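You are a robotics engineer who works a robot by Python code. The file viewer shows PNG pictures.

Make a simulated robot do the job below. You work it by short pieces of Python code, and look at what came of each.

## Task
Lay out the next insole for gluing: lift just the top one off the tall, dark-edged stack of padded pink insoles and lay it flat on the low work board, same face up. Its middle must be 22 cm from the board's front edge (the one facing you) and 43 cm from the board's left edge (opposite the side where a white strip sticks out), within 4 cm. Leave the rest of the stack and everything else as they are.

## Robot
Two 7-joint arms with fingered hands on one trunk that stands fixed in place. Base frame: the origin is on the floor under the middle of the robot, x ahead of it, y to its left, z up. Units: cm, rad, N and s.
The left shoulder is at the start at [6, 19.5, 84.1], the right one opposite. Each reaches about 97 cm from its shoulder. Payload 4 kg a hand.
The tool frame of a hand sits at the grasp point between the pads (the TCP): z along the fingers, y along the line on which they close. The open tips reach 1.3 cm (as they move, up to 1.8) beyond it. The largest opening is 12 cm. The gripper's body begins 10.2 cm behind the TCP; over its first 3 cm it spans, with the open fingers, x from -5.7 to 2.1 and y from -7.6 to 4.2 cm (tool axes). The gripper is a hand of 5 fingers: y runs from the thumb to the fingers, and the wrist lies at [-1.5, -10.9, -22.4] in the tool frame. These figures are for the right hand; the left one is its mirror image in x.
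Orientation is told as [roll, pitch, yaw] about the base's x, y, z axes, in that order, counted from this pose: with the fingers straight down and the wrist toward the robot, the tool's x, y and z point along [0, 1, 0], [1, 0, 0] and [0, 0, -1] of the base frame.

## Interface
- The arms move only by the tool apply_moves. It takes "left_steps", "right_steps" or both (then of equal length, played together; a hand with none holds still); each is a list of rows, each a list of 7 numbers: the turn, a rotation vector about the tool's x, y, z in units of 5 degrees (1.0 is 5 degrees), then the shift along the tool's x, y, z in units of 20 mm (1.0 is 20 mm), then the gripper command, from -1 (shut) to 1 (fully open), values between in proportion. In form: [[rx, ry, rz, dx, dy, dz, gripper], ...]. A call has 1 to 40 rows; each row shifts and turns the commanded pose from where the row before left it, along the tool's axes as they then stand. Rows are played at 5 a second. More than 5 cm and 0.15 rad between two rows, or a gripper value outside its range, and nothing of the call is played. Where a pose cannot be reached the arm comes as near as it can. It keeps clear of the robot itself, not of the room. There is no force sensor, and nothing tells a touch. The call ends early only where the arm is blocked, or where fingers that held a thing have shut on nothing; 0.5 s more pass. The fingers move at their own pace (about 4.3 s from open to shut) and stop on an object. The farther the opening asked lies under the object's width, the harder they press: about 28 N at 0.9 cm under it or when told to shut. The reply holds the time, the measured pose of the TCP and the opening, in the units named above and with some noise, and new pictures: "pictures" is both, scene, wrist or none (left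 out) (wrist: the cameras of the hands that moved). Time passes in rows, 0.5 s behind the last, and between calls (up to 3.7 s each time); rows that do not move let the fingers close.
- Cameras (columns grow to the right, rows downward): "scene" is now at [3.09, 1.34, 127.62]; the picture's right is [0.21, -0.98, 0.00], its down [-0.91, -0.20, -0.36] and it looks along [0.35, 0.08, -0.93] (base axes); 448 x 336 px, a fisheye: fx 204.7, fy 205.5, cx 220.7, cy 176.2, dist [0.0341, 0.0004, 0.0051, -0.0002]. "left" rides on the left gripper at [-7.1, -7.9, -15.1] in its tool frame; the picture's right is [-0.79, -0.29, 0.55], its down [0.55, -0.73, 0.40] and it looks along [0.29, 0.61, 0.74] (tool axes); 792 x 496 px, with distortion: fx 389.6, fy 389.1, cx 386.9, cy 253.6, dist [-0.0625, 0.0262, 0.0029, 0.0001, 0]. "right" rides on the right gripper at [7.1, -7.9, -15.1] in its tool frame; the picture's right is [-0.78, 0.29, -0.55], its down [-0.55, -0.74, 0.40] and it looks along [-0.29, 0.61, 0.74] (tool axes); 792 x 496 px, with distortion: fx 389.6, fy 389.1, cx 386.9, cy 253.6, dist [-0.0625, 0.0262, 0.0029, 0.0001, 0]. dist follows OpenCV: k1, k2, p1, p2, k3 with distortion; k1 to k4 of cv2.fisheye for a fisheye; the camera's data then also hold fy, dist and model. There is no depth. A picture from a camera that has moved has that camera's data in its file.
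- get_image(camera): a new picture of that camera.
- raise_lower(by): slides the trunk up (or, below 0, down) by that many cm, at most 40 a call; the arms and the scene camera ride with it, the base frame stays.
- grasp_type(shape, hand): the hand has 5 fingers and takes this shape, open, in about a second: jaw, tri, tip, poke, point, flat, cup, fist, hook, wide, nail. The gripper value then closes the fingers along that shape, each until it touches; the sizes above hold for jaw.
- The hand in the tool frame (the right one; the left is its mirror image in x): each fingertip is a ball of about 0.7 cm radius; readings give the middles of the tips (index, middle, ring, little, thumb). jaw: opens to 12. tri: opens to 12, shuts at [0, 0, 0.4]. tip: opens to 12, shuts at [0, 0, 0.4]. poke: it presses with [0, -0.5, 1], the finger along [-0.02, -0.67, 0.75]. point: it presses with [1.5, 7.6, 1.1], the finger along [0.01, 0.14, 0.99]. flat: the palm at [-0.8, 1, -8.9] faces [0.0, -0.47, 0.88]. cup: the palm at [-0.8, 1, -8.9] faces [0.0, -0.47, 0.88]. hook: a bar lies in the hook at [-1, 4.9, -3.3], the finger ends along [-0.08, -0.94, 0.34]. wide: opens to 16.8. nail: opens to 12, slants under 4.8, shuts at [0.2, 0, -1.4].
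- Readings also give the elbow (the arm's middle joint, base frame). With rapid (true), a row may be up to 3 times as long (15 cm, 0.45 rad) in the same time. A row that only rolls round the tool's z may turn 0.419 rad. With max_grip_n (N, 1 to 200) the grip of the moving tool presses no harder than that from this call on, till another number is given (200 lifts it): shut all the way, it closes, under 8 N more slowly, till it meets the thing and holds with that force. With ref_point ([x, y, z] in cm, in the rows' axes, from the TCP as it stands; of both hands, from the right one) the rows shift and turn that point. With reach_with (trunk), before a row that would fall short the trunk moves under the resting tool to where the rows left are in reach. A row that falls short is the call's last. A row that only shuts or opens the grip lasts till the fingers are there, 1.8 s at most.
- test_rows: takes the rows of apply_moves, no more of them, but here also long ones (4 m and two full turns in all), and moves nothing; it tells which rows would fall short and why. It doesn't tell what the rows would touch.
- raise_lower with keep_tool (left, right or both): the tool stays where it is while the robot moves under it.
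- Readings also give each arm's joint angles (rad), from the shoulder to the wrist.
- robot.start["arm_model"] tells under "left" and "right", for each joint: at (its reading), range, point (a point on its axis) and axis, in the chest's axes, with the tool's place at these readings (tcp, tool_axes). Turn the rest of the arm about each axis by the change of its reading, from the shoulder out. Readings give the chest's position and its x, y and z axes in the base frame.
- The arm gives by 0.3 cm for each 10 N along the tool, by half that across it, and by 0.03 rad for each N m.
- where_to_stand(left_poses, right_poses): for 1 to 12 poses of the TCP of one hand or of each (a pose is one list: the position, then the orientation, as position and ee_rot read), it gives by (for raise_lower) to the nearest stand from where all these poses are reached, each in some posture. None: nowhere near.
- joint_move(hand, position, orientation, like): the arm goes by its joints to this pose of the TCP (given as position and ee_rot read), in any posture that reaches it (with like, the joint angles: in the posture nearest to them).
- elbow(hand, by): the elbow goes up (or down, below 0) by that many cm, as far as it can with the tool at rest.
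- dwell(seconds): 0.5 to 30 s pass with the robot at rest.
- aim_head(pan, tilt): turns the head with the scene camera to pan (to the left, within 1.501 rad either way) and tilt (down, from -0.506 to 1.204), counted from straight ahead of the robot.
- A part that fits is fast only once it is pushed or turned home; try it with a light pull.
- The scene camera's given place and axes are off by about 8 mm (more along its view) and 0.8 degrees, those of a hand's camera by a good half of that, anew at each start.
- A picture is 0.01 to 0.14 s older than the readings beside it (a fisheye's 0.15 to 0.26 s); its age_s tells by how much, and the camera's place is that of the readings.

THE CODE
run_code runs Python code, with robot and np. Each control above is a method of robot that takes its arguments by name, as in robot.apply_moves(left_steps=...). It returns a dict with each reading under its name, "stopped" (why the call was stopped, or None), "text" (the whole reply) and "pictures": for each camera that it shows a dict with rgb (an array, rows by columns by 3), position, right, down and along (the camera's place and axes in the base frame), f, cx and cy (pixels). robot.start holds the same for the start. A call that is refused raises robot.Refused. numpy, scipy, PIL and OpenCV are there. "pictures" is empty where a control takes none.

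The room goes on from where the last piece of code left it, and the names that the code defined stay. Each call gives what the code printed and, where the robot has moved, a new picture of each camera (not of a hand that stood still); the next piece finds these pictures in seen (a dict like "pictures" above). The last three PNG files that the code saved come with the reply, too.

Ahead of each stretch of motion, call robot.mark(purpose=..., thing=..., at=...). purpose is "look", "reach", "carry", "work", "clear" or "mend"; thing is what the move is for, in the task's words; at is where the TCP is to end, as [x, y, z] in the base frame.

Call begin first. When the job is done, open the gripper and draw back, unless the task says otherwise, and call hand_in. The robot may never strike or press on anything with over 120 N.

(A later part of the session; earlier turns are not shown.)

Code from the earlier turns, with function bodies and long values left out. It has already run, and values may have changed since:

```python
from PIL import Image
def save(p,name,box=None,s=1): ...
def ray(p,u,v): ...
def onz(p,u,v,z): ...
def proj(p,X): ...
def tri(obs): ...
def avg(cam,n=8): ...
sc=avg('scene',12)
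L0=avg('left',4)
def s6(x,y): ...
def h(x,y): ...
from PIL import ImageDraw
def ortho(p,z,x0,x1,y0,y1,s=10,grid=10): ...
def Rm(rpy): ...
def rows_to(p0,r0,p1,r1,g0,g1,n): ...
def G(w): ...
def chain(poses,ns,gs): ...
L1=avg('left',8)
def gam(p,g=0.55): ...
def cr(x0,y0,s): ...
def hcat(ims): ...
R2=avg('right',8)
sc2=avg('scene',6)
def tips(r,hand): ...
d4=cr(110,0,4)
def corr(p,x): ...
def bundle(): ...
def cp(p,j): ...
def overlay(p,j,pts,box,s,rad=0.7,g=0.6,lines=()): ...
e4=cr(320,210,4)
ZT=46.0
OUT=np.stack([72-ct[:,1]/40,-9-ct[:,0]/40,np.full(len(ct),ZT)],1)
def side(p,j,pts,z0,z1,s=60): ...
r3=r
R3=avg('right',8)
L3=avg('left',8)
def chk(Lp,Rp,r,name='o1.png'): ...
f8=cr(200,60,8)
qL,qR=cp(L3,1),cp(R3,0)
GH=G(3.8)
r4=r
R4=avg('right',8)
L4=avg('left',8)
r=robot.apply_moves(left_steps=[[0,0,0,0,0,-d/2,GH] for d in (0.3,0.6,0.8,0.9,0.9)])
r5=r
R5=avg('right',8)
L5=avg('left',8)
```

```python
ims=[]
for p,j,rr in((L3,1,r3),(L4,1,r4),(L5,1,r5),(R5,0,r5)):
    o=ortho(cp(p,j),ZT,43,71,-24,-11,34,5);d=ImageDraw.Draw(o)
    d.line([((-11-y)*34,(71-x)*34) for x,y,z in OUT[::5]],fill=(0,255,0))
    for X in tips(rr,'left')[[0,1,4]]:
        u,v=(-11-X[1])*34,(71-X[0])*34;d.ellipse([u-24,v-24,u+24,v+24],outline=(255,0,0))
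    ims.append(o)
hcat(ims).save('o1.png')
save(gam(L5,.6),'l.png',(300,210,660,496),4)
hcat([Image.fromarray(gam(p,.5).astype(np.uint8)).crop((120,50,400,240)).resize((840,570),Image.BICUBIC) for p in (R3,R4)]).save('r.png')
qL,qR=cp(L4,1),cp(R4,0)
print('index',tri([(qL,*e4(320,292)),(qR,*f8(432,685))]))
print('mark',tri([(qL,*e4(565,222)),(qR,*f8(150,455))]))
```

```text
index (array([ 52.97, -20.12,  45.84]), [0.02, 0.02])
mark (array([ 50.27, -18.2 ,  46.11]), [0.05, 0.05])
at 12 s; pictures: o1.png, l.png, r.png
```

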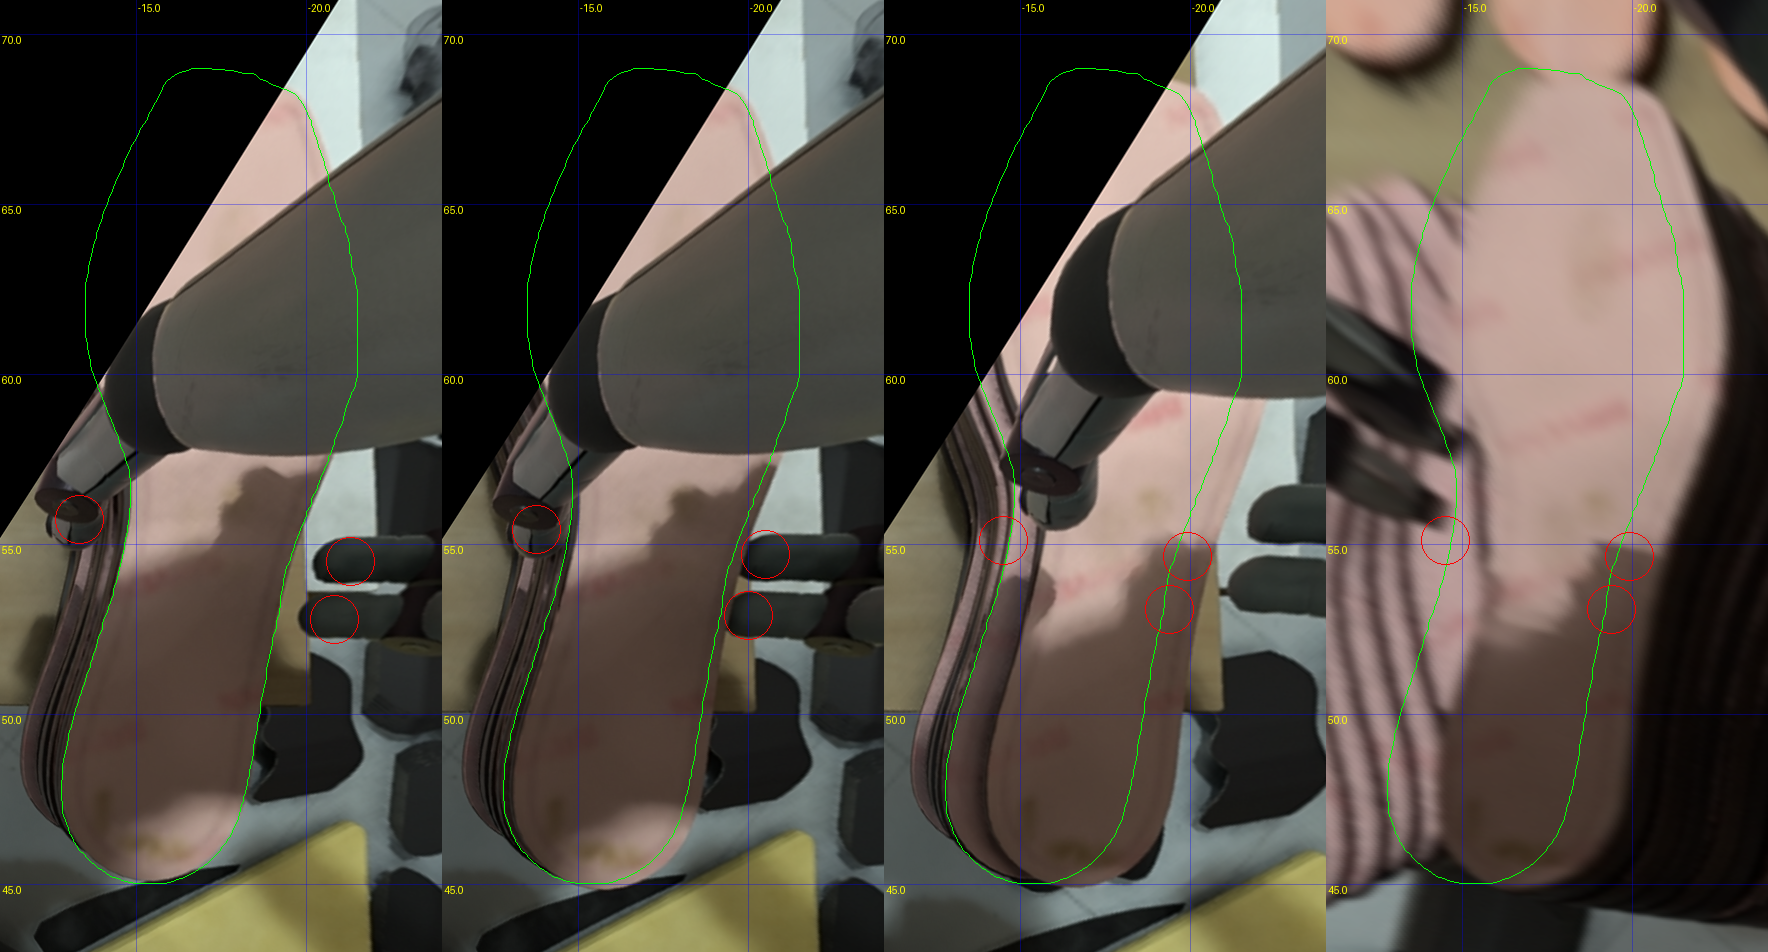

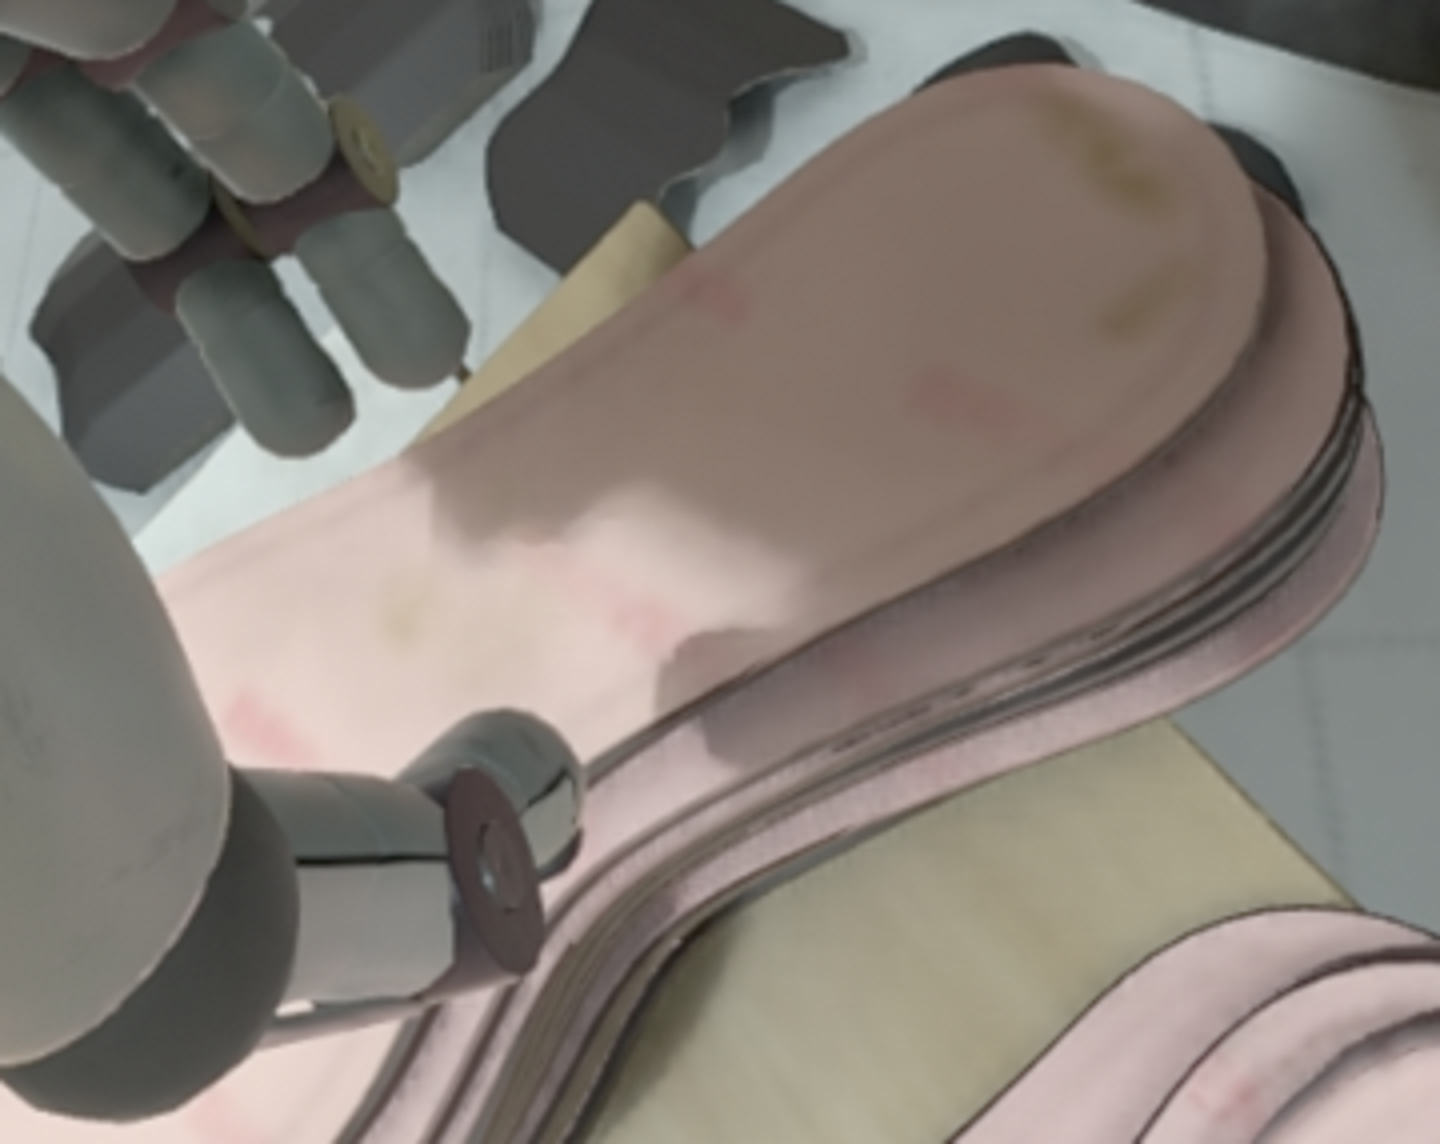

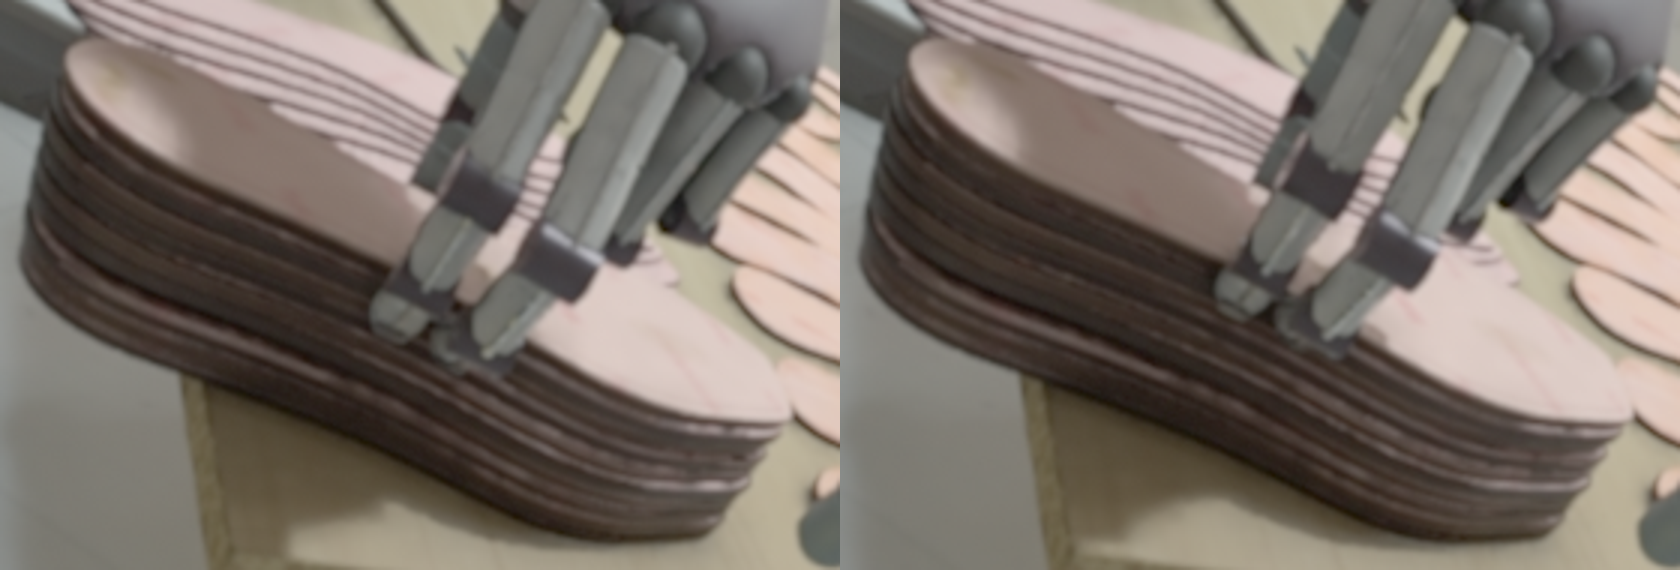

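```python
tgt=[56.25,-17.42,46.27]
robot.mark(purpose='mend',thing='top insole',at=tgt)
mid=[56.25,-17.42,47.8]
ls=rows_to(r['left_position'],r['left_ee_rot'],mid,[0,0,-1.82],G(8.2),G(8.2),6)
r=robot.apply_moves(left_steps=ls)
print(r['left_position'],r['left_ee_rot'],r['left_width'],r['stopped'])
if r['left_width']>7.8:
    ls=rows_to(mid,[0,0,-1.82],tgt,[0,0,-1.82],G(8.2),G(8.2),3)
    r=robot.apply_moves(left_steps=ls)
    print(r['left_position'],r['left_ee_rot'],r['left_width'],r['stopped'])
r6=r
R6=avg('right',8);L6=avg('left',8)
print(tips(r,'left').round(2))
chk(L6,R6,r)
```

```text
[56.32, -17.57, 47.83] [0.002, -0.004, -1.82] 8.39 None
[56.29, -17.45, 46.35] [0.002, -0.004, -1.82] 8.39 None
[[ 54.27 -21.86  45.91]
 [ 55.98 -22.25  45.91]
 [ 58.89 -17.07  53.01]
 [ 60.08 -17.3   53.74]
 [ 57.49 -12.71  45.92]]
at 14 s; pictures: scene, left, o1.png
```

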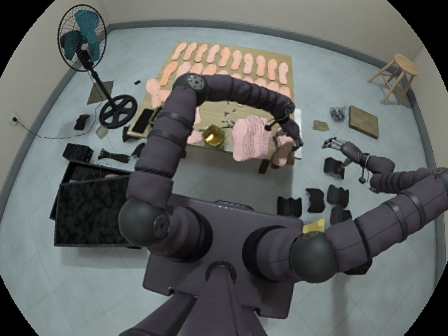

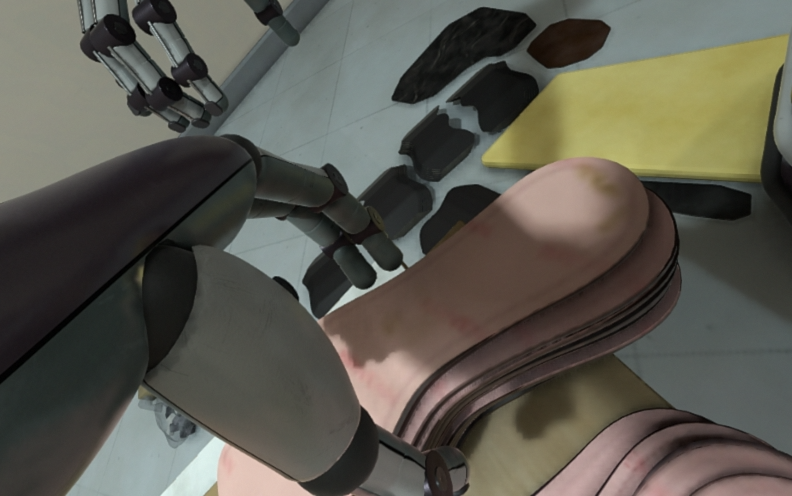

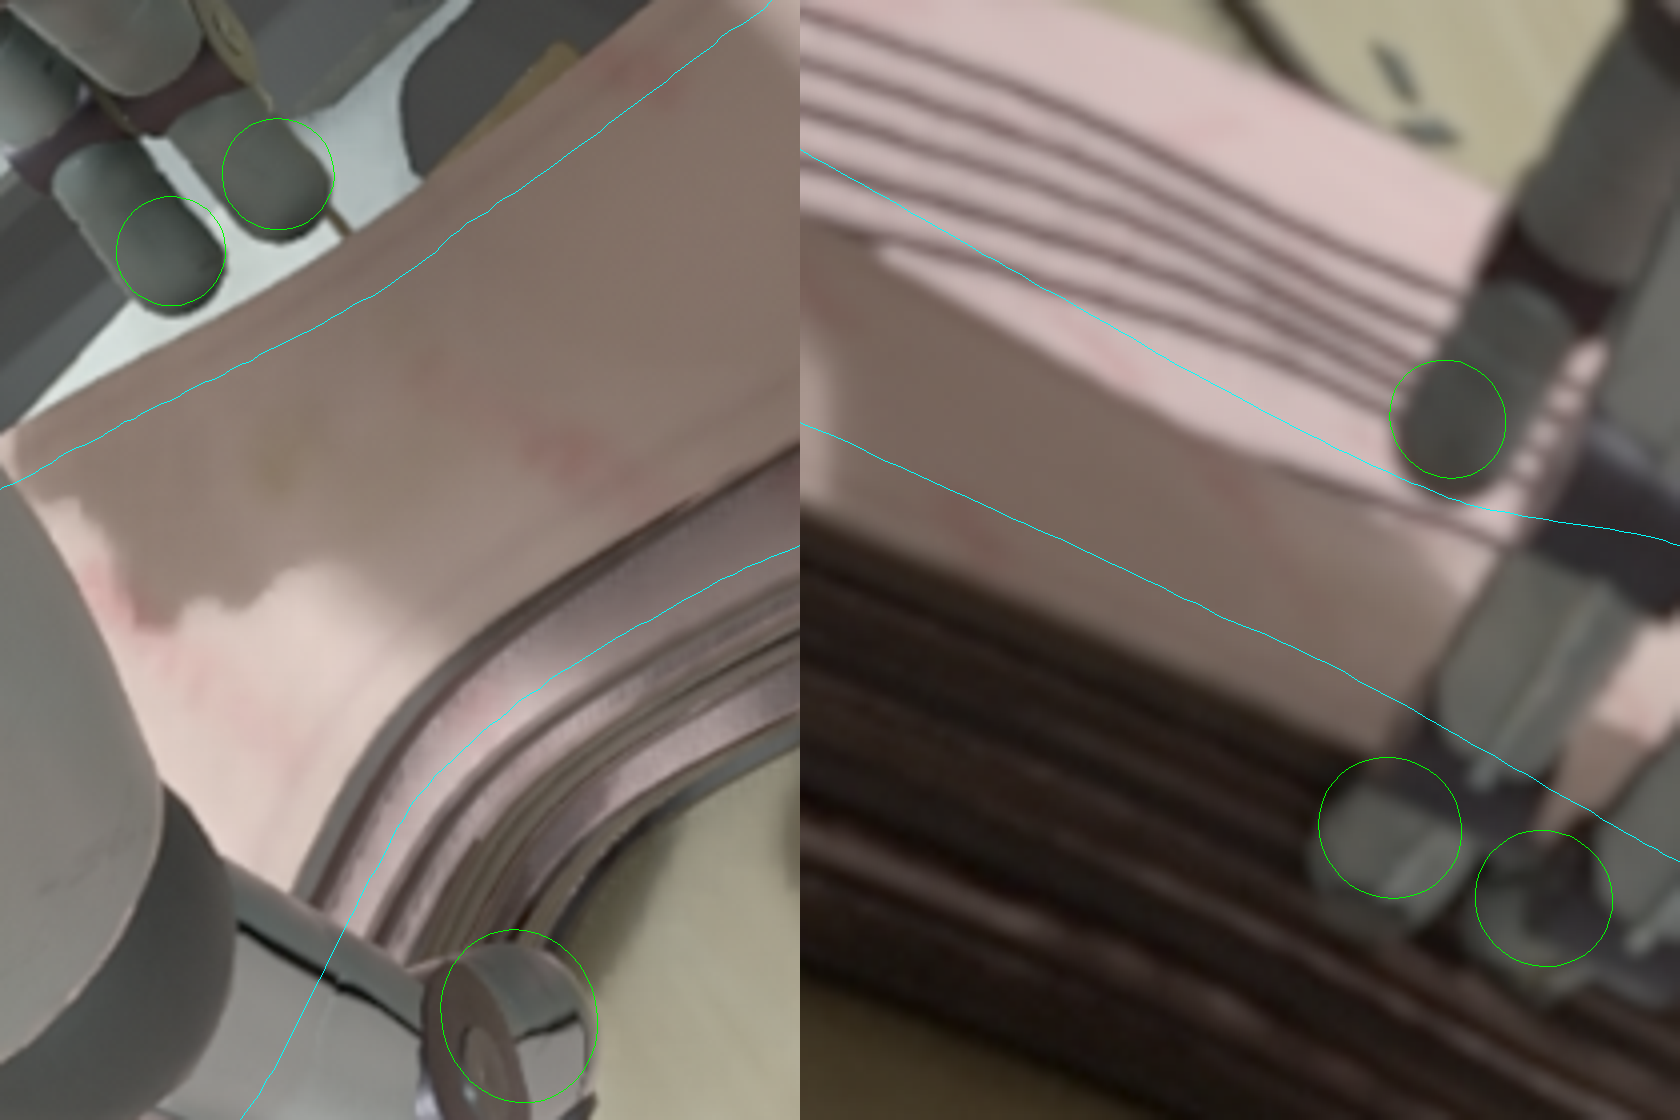

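```python
qL,qR=cp(L6,1),cp(R6,0)
print('index',tri([(qL,*e4(278,184)),(qR,*f8(580,858))]))
print('middle',tri([(qL,*e4(172,260)),(qR,*f8(735,930))]))
print('thumb',tri([(qL,*e4(520,1028)),(qR,*f8(652,436))]))
print('mark',tri([(qL,*e4(640,75)),(qR,*f8(178,533))]))
for z in (45.7,45.8,45.9,46.0):
    A_=np.array([onz(qL,*e4(*q),z) for q in [(650,2),(580,58),(425,180),(350,233),(200,325),(20,420)]])
    B_=np.array([onz(qR,*f8(*q),z) for q in [(100,548),(200,592),(300,636),(400,680),(520,735)]])
    print(z,(B_[:,1]-np.interp(B_[:,0],A_[:,0],A_[:,1])).round(2),B_[:,0].round(1))
print(r['left_fingertips'])
save(gam(R6,0.7),'r.png',(235,90,335,200),11)
save(gam(L6,0.7),'l.png',(310,230,560,496),5)
```

```text
index (array([ 54.35, -21.97,  45.61]), [0.06, 0.06])
middle (array([ 56.07, -22.38,  45.61]), [0.05, 0.05])
thumb (array([ 57.64, -12.68,  45.72]), [0.02, 0.02])
mark (array([ 50.45, -19.06,  45.88]), [0.01, 0.01])
45.7 [0.3  0.27 0.26 0.24 0.25] [49.7 50.7 51.6 52.7 54. ]
45.8 [ 0.06  0.02  0.01 -0.01 -0.01] [49.6 50.6 51.6 52.6 53.9]
45.9 [-0.17 -0.23 -0.25 -0.26 -0.27] [49.6 50.5 51.5 52.5 53.8]
46.0 [-0.41 -0.48 -0.5  -0.51 -0.52] [49.5 50.4 51.4 52.4 53.7]
[[-0.87, 4.77, 0.46], [0.88, 4.73, 0.46], [2.44, -0.98, -6.66], [3.65, -1.05, -7.39], [-0.01, -4.89, 0.41]]
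at 14 s; pictures: r.png, l.png
```

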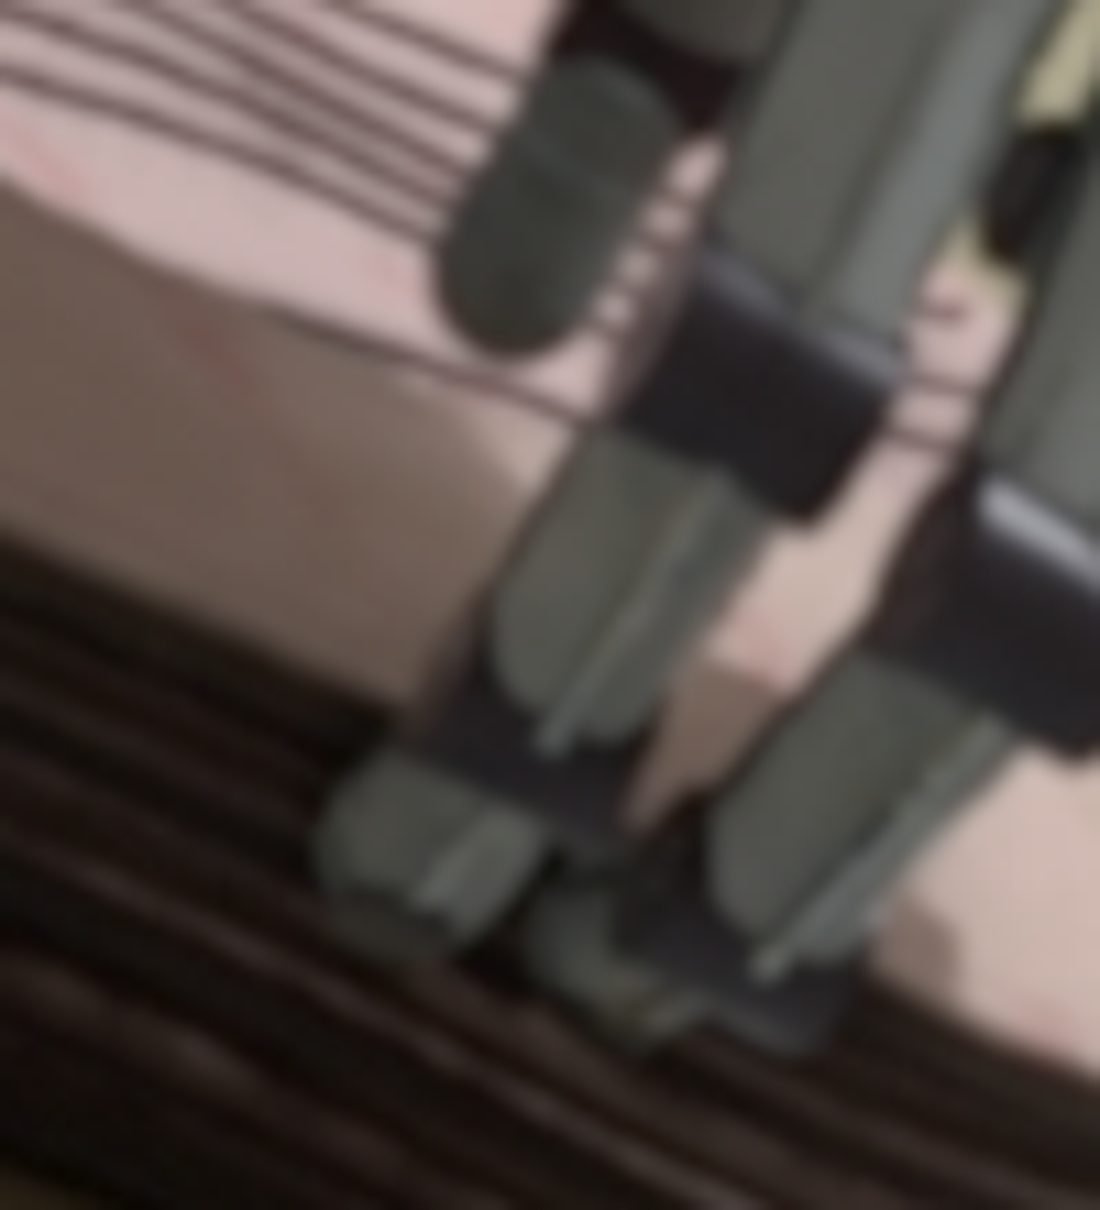

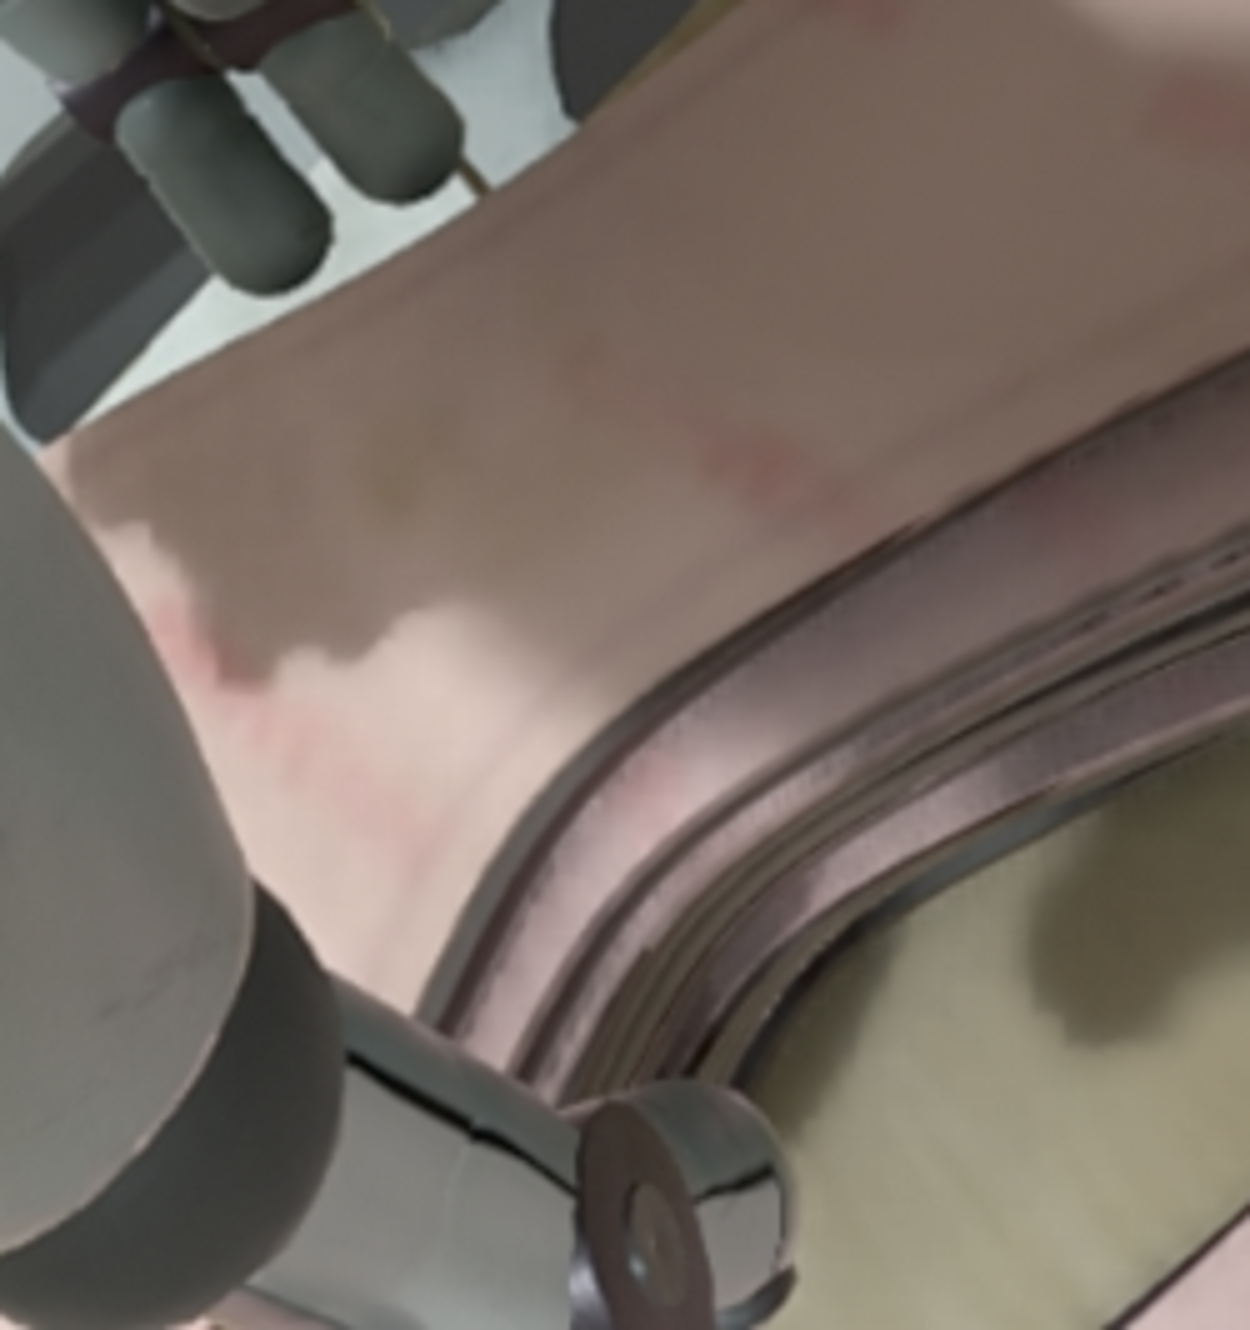

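```python
g5=cr(310,230,5)
print('second edge',[onz(qL,*g5(*q),45.35).round(2) for q in [(700,803),(600,905),(520,1045)]])
robot.mark(purpose='mend',thing='top insole',at=[56.29,-17.45,46.24])
GH=G(4.2)
r=robot.apply_moves(left_steps=[[0,0,0,0,0,0.055,G(7.8)]]+[[0,0,0,0,0,0,G(w)] for w in (7.2,6.6,6.0)]+[[0,0,0,0,0,0,GH]]*3,max_grip_n=7)
print(r['text'])
r7=r
R7=avg('right',8);L7=avg('left',8)
print(tips(r,'left').round(2))
chk(L7,R7,r)
```

```text
second edge [array([ 56.04, -14.9 ,  45.35]), array([ 57.21, -14.85,  45.35]), array([ 58.43, -14.45,  45.35])]
t: 17.1
left_position: [56.31, -17.28, 46.16]
left_ee_rot: [0.004, -0.004, -1.82]
left_width: 5.47
left_shape: tri
left_fingertips: [[-0.88, 3.38, 0.41], [0.87, 3.49, 0.55], [2.38, -0.7, -7.68], [3.81, -0.89, -8.36], [-0.02, -3.49, 0.37]]
left_joint angles: [-0.01, 1.41, 0.677, 1.367, -0.649, 0.627, -1.051]
left_elbow: [41.16, 17.83, 87.66]
right_position: [52.03, -39.98, 50.88]
right_ee_rot: [-0.001, -0.354, 0.95]
right_width: 12.0
right_shape: jaw
right_fingertips: [[0.59, 6.66, 0.43], [-1.12, 6.76, 0.49], [-2.84, 6.82, 0.1], [-4.32, 6.92, -1.78], [0.0, -6.67, 0.25]]
right_joint angles: [0.918, 0.766, 0.042, 1.827, -2.161, -0.894, 0.426]
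right_elbow: [22.57, -47.31, 98.15]
left joints allow a turn about the tool's z of: [1.047, -1.745]
trunk travel left (down, up): [-26.3, 32.7]
chest position: [0.13, -0.19, 84.08]
chest axes: [[1.0, 0.0, -0.0023], [0.0, 1.0, 0.0016], [0.0023, -0.0016, 1.0]]
head pan, tilt: [0.216, 1.201]
[[ 54.62 -20.34  45.76]
 [ 56.29 -20.88  45.63]
 [ 58.77 -17.15  53.85]
 [ 60.2  -17.32  54.53]
 [ 57.15 -13.89  45.78]]
at 17 s; pictures: scene, left, o1.png
```

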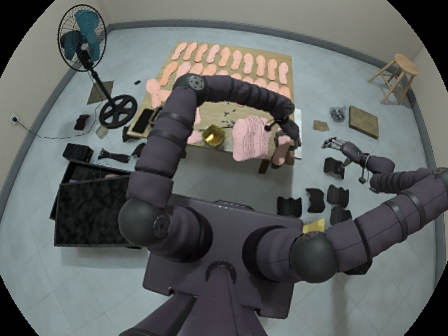

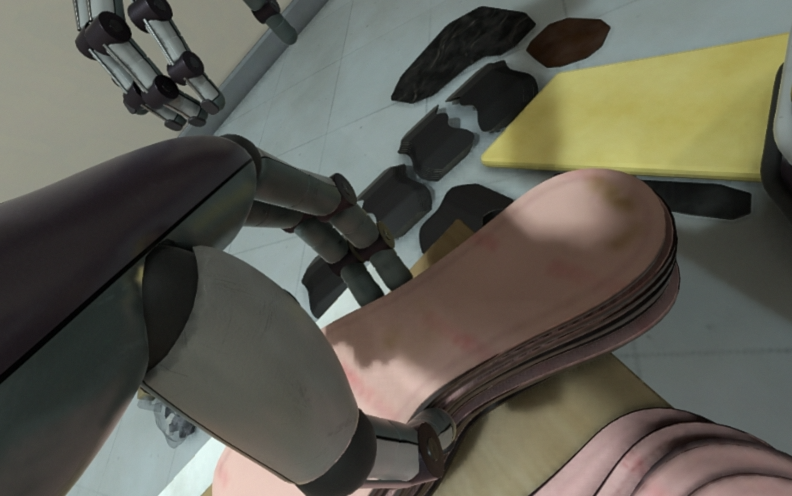

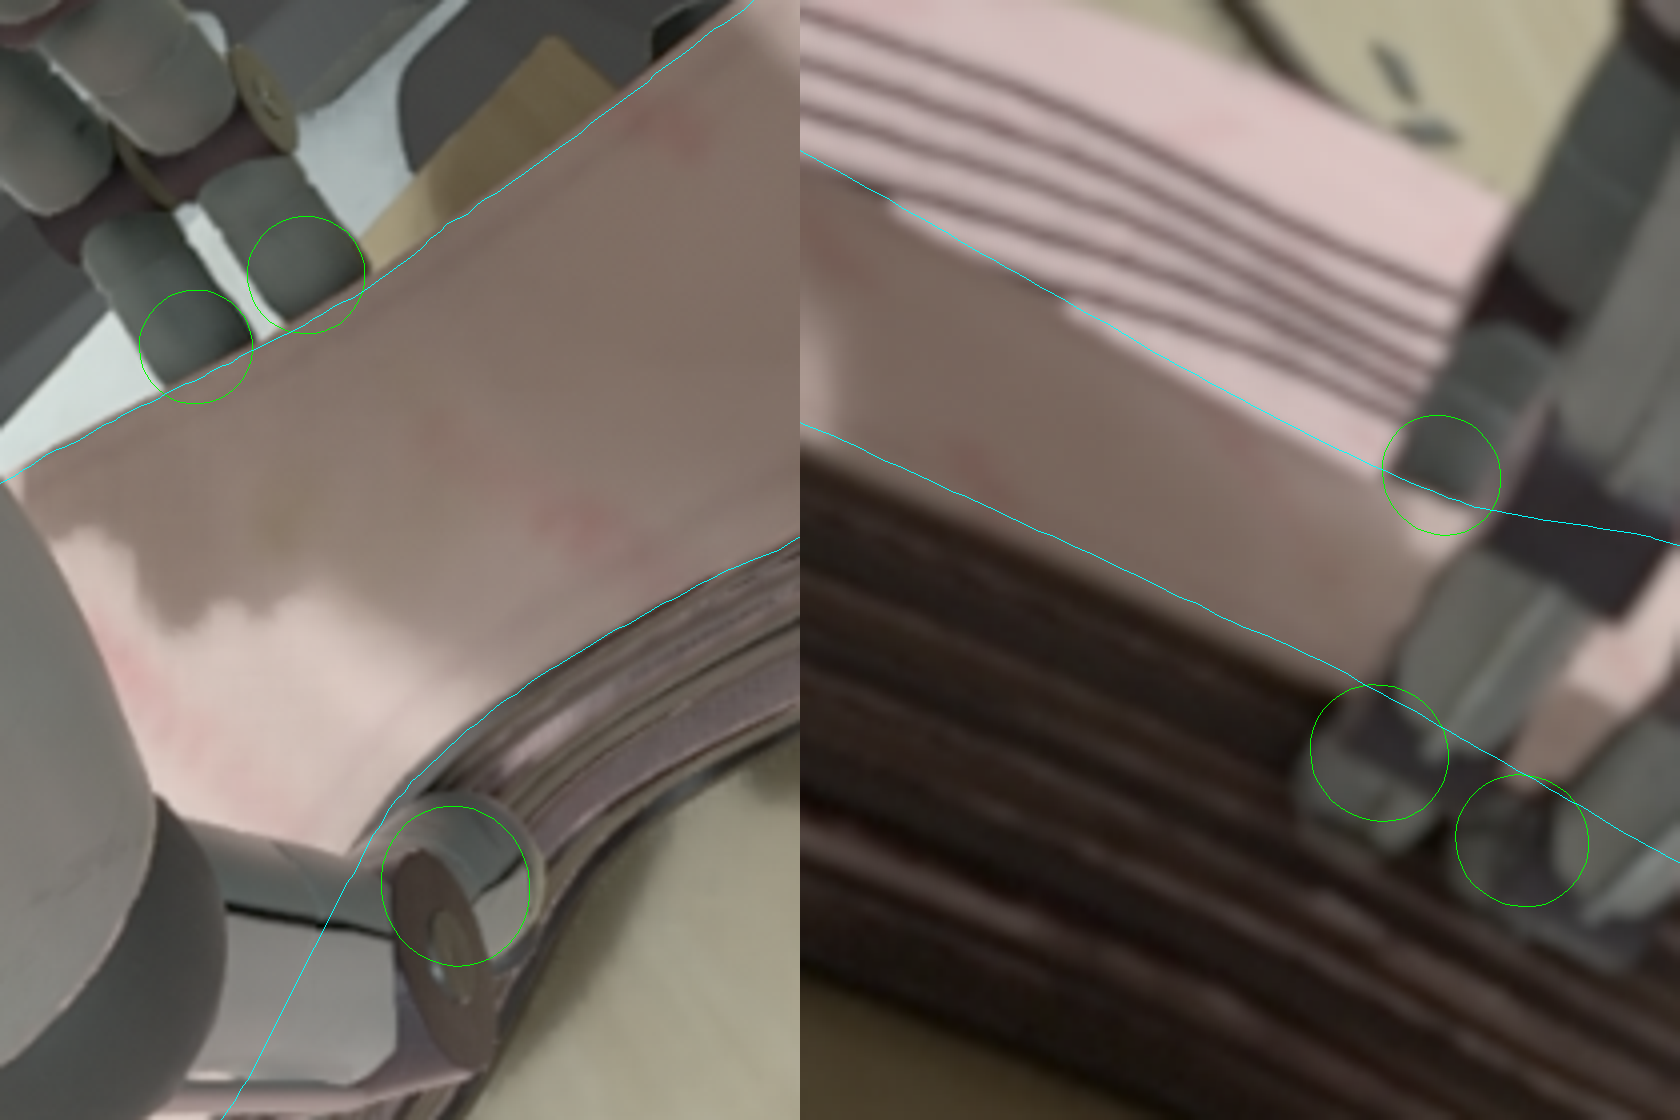

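```python
robot.mark(purpose='carry',thing='top insole',at=[56.3,-17.3,48.4])
r=robot.apply_moves(left_steps=[[0,0,0,0,0,-d/2,GH] for d in (0.2,0.4,0.6,0.6,0.4)])
print(r['text'])
r8=r
R8=avg('right',8);L8=avg('left',8);sc8=avg('scene',6)
save(gam(R8),'r.png',(110,0,420,260),4)
chk(L8,R8,r)
```

```text
t: 18.6
left_position: [56.37, -17.49, 48.39]
left_ee_rot: [0.004, -0.004, -1.82]
left_width: 5.42
left_shape: tri
left_fingertips: [[-0.9, 3.43, 0.54], [0.83, 3.51, 0.54], [2.39, -0.62, -7.9], [3.76, -0.65, -8.38], [-0.07, -3.5, 0.37]]
left_joint angles: [-0.016, 1.37, 0.688, 1.388, -0.634, 0.642, -1.033]
left_elbow: [41.04, 17.88, 89.39]
right_position: [52.03, -39.98, 50.88]
right_ee_rot: [-0.001, -0.354, 0.95]
right_width: 12.0
right_shape: jaw
right_fingertips: [[0.59, 6.66, 0.43], [-1.12, 6.76, 0.49], [-2.84, 6.82, 0.1], [-4.32, 6.92, -1.78], [0.0, -6.67, 0.25]]
right_joint angles: [0.918, 0.766, 0.042, 1.827, -2.161, -0.894, 0.426]
right_elbow: [22.57, -47.31, 98.15]
left joints allow a turn about the tool's z of: [1.047, -1.745]
trunk travel left (down, up): [-26.3, 32.7]
chest position: [0.13, -0.19, 84.08]
chest axes: [[1.0, 0.0, -0.0023], [0.0, 1.0, 0.0016], [0.0023, -0.0016, 1.0]]
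head pan, tilt: [0.216, 1.201]
at 19 s; pictures: scene, left, r.png, o1.png
```

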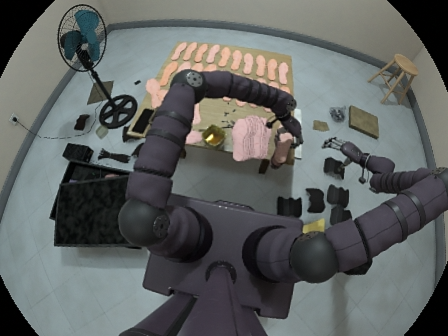

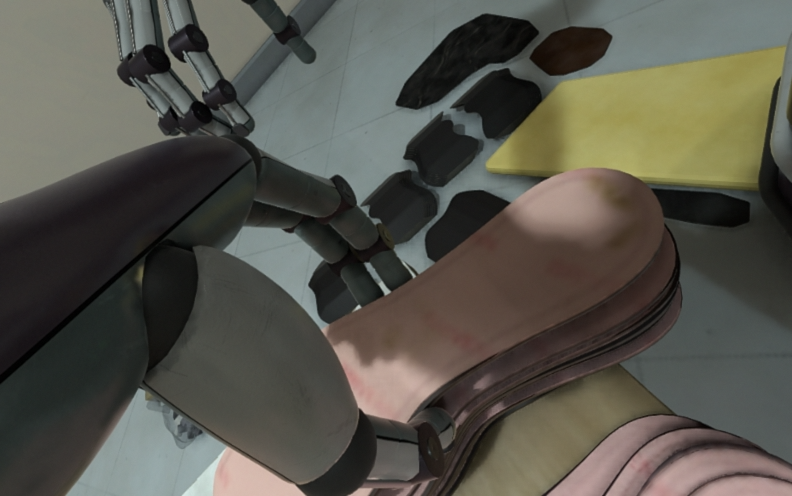

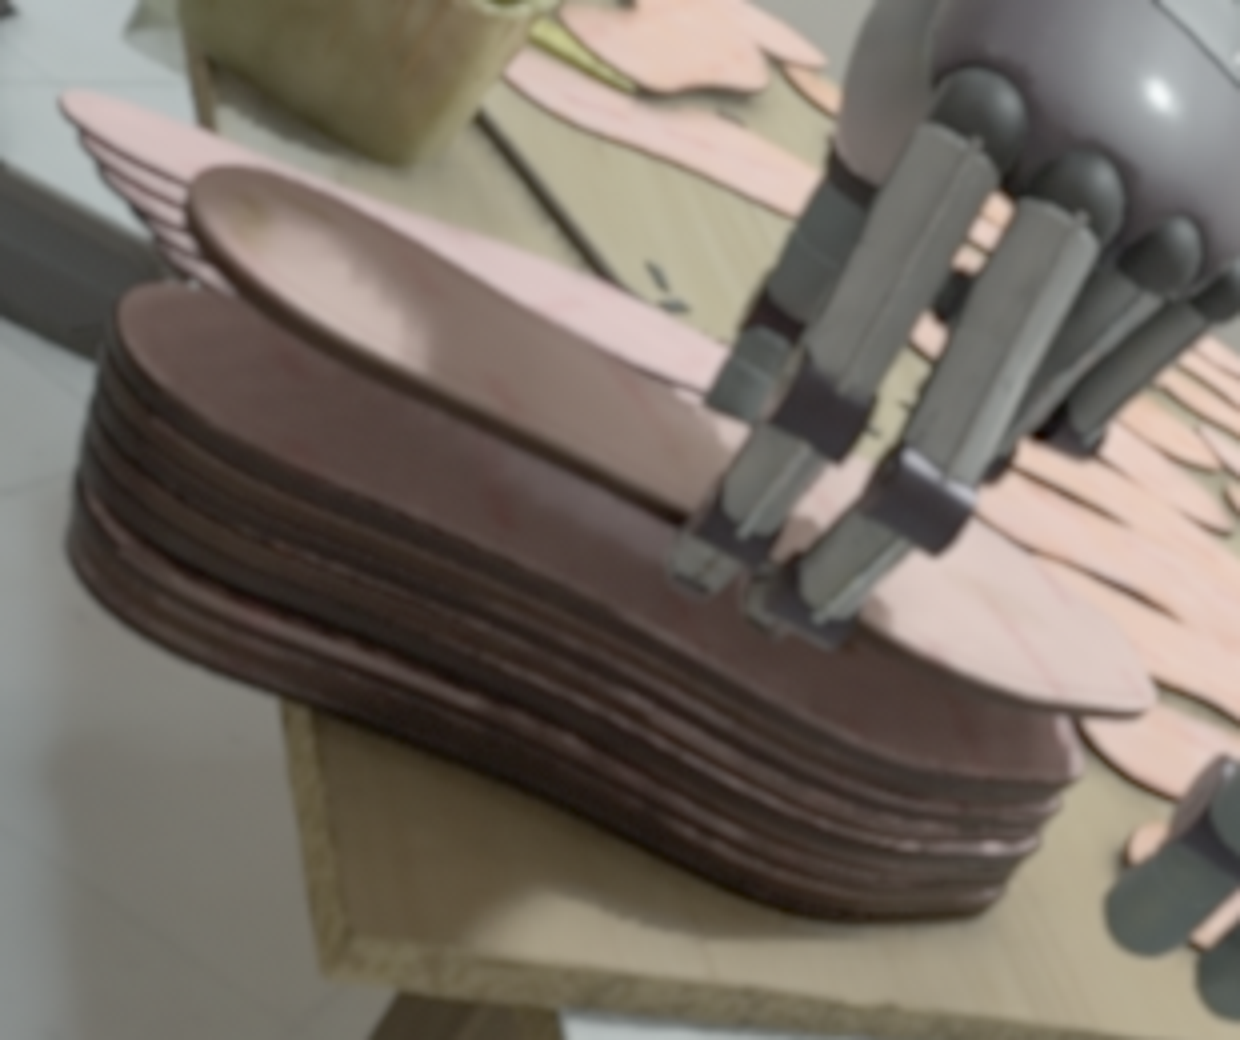

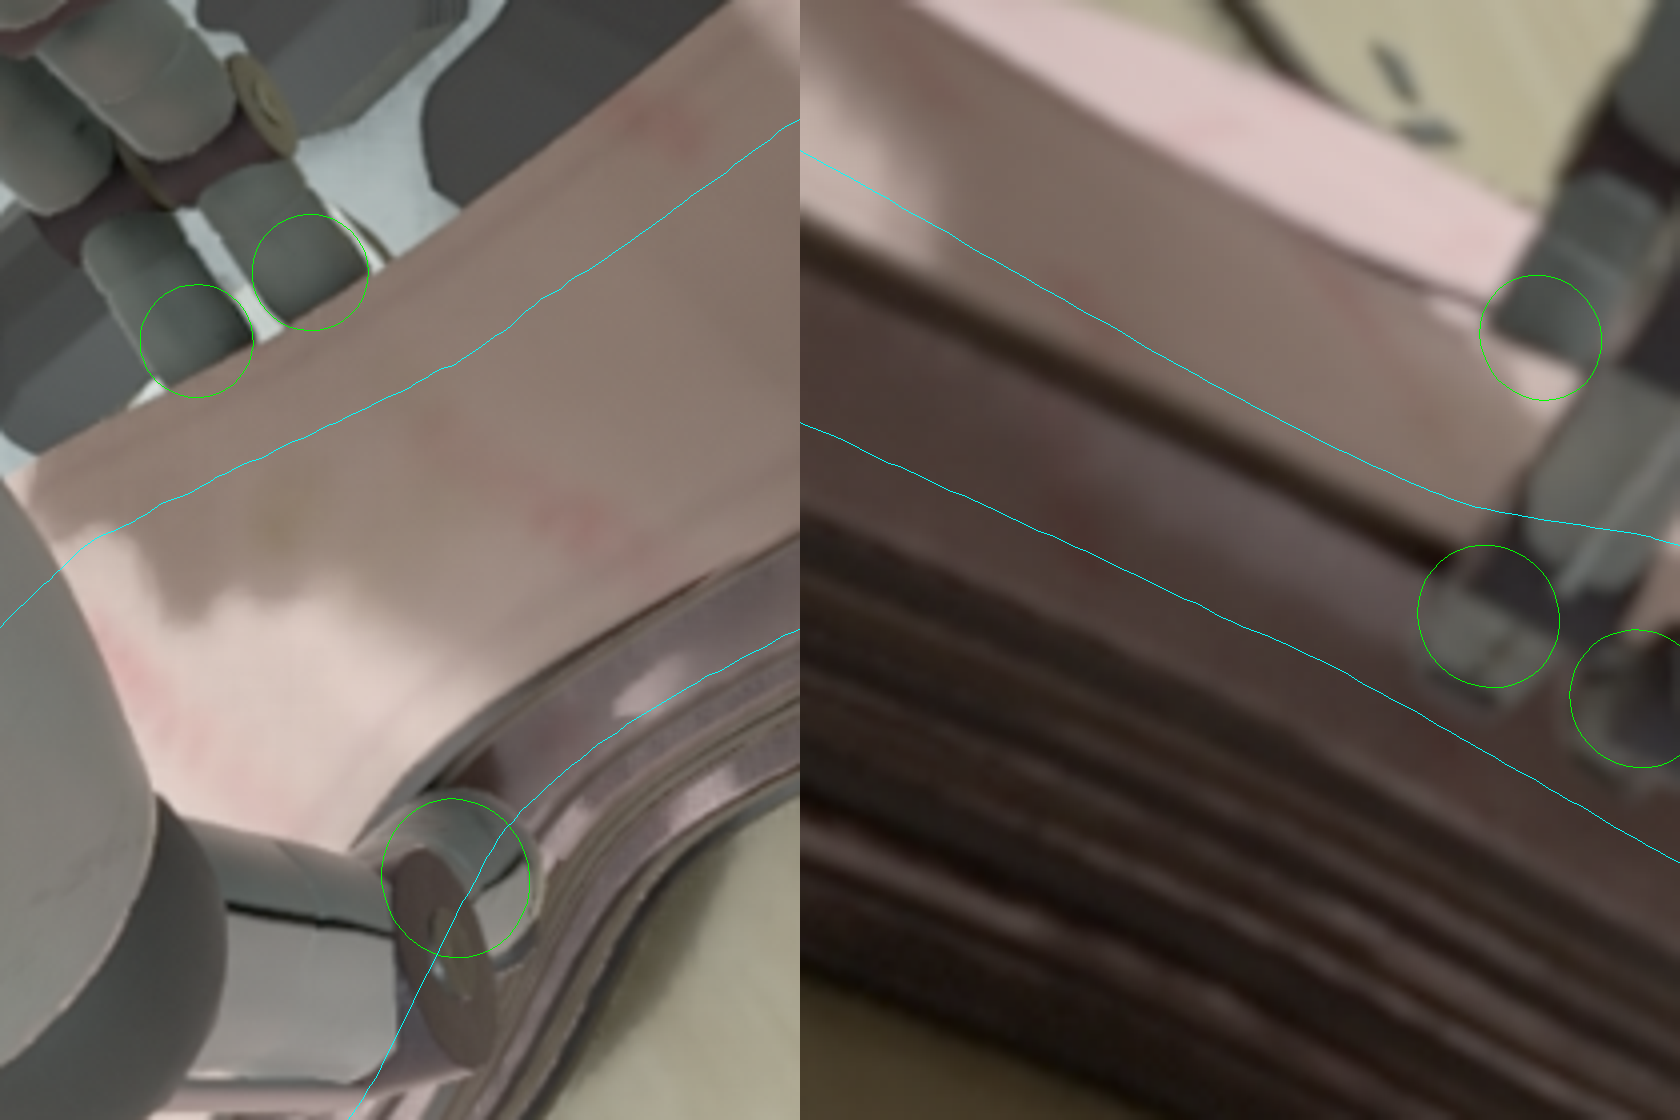

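```python
ZB=39.8
qs=cp(sc,2);q0=cp(L0,1);q1=cp(L1,1)
print('front',[onz(q0,*h(*q),ZB).round(1) for q in [(1400,952),(1540,903)]],[onz(q1,*h(*q),ZB).round(1) for q in [(1212,450),(1192,900)]],onz(qs,*s6(103,618),ZB).round(1))
print('left',[onz(q0,*h(*q),ZB).round(1) for q in [(578,565),(556,430)]],[onz(qs,*s6(*q),ZB).round(1) for q in [(150,505),(200,410),(402,66)]])
x0,x1,y0,y1,s=44,94,0,45,24
o=ortho(q0,ZB,x0,x1,y0,y1,s,5);o.save('o1.png')
ortho(cp(sc2,2),ZB,40,145,-30,75,10).save('o2.png')
# heights of pile and glue pot
print('pile heel',tri([(cp(R2,0),*d4(60,102)),(q1,*h(1335,775))]))
print('pile toe',tri([(q0,*h(1475,405)),(q1,*h(778,775))]))
print('pot rim',tri([(q0,*h(1440,622)),(qs,*s6(628,566))]))
```

```text
front [array([50.1, 24.7, 39.8]), array([50. , 19.1, 39.8])] [array([ 50. , -12. ,  39.8]), array([50. ,  7.5, 39.8])] [50.6 64.1 39.8]
left [array([98.3, 64.6, 39.8]), array([117. ,  64.4,  39.8])] [array([63.5, 64.9, 39.8]), array([75.8, 64.8, 39.8]), array([138.5,  65.2,  39.8])]
pile heel (array([45.51,  2.1 , 41.  ]), [0.12, 0.12])
pile toe (array([68.91,  6.31, 41.29]), [0.03, 0.03])
pot rim (array([59.48, 16.37, 47.01]), [0.28, 0.28])
at 19 s; pictures: o1.png, o2.png
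```

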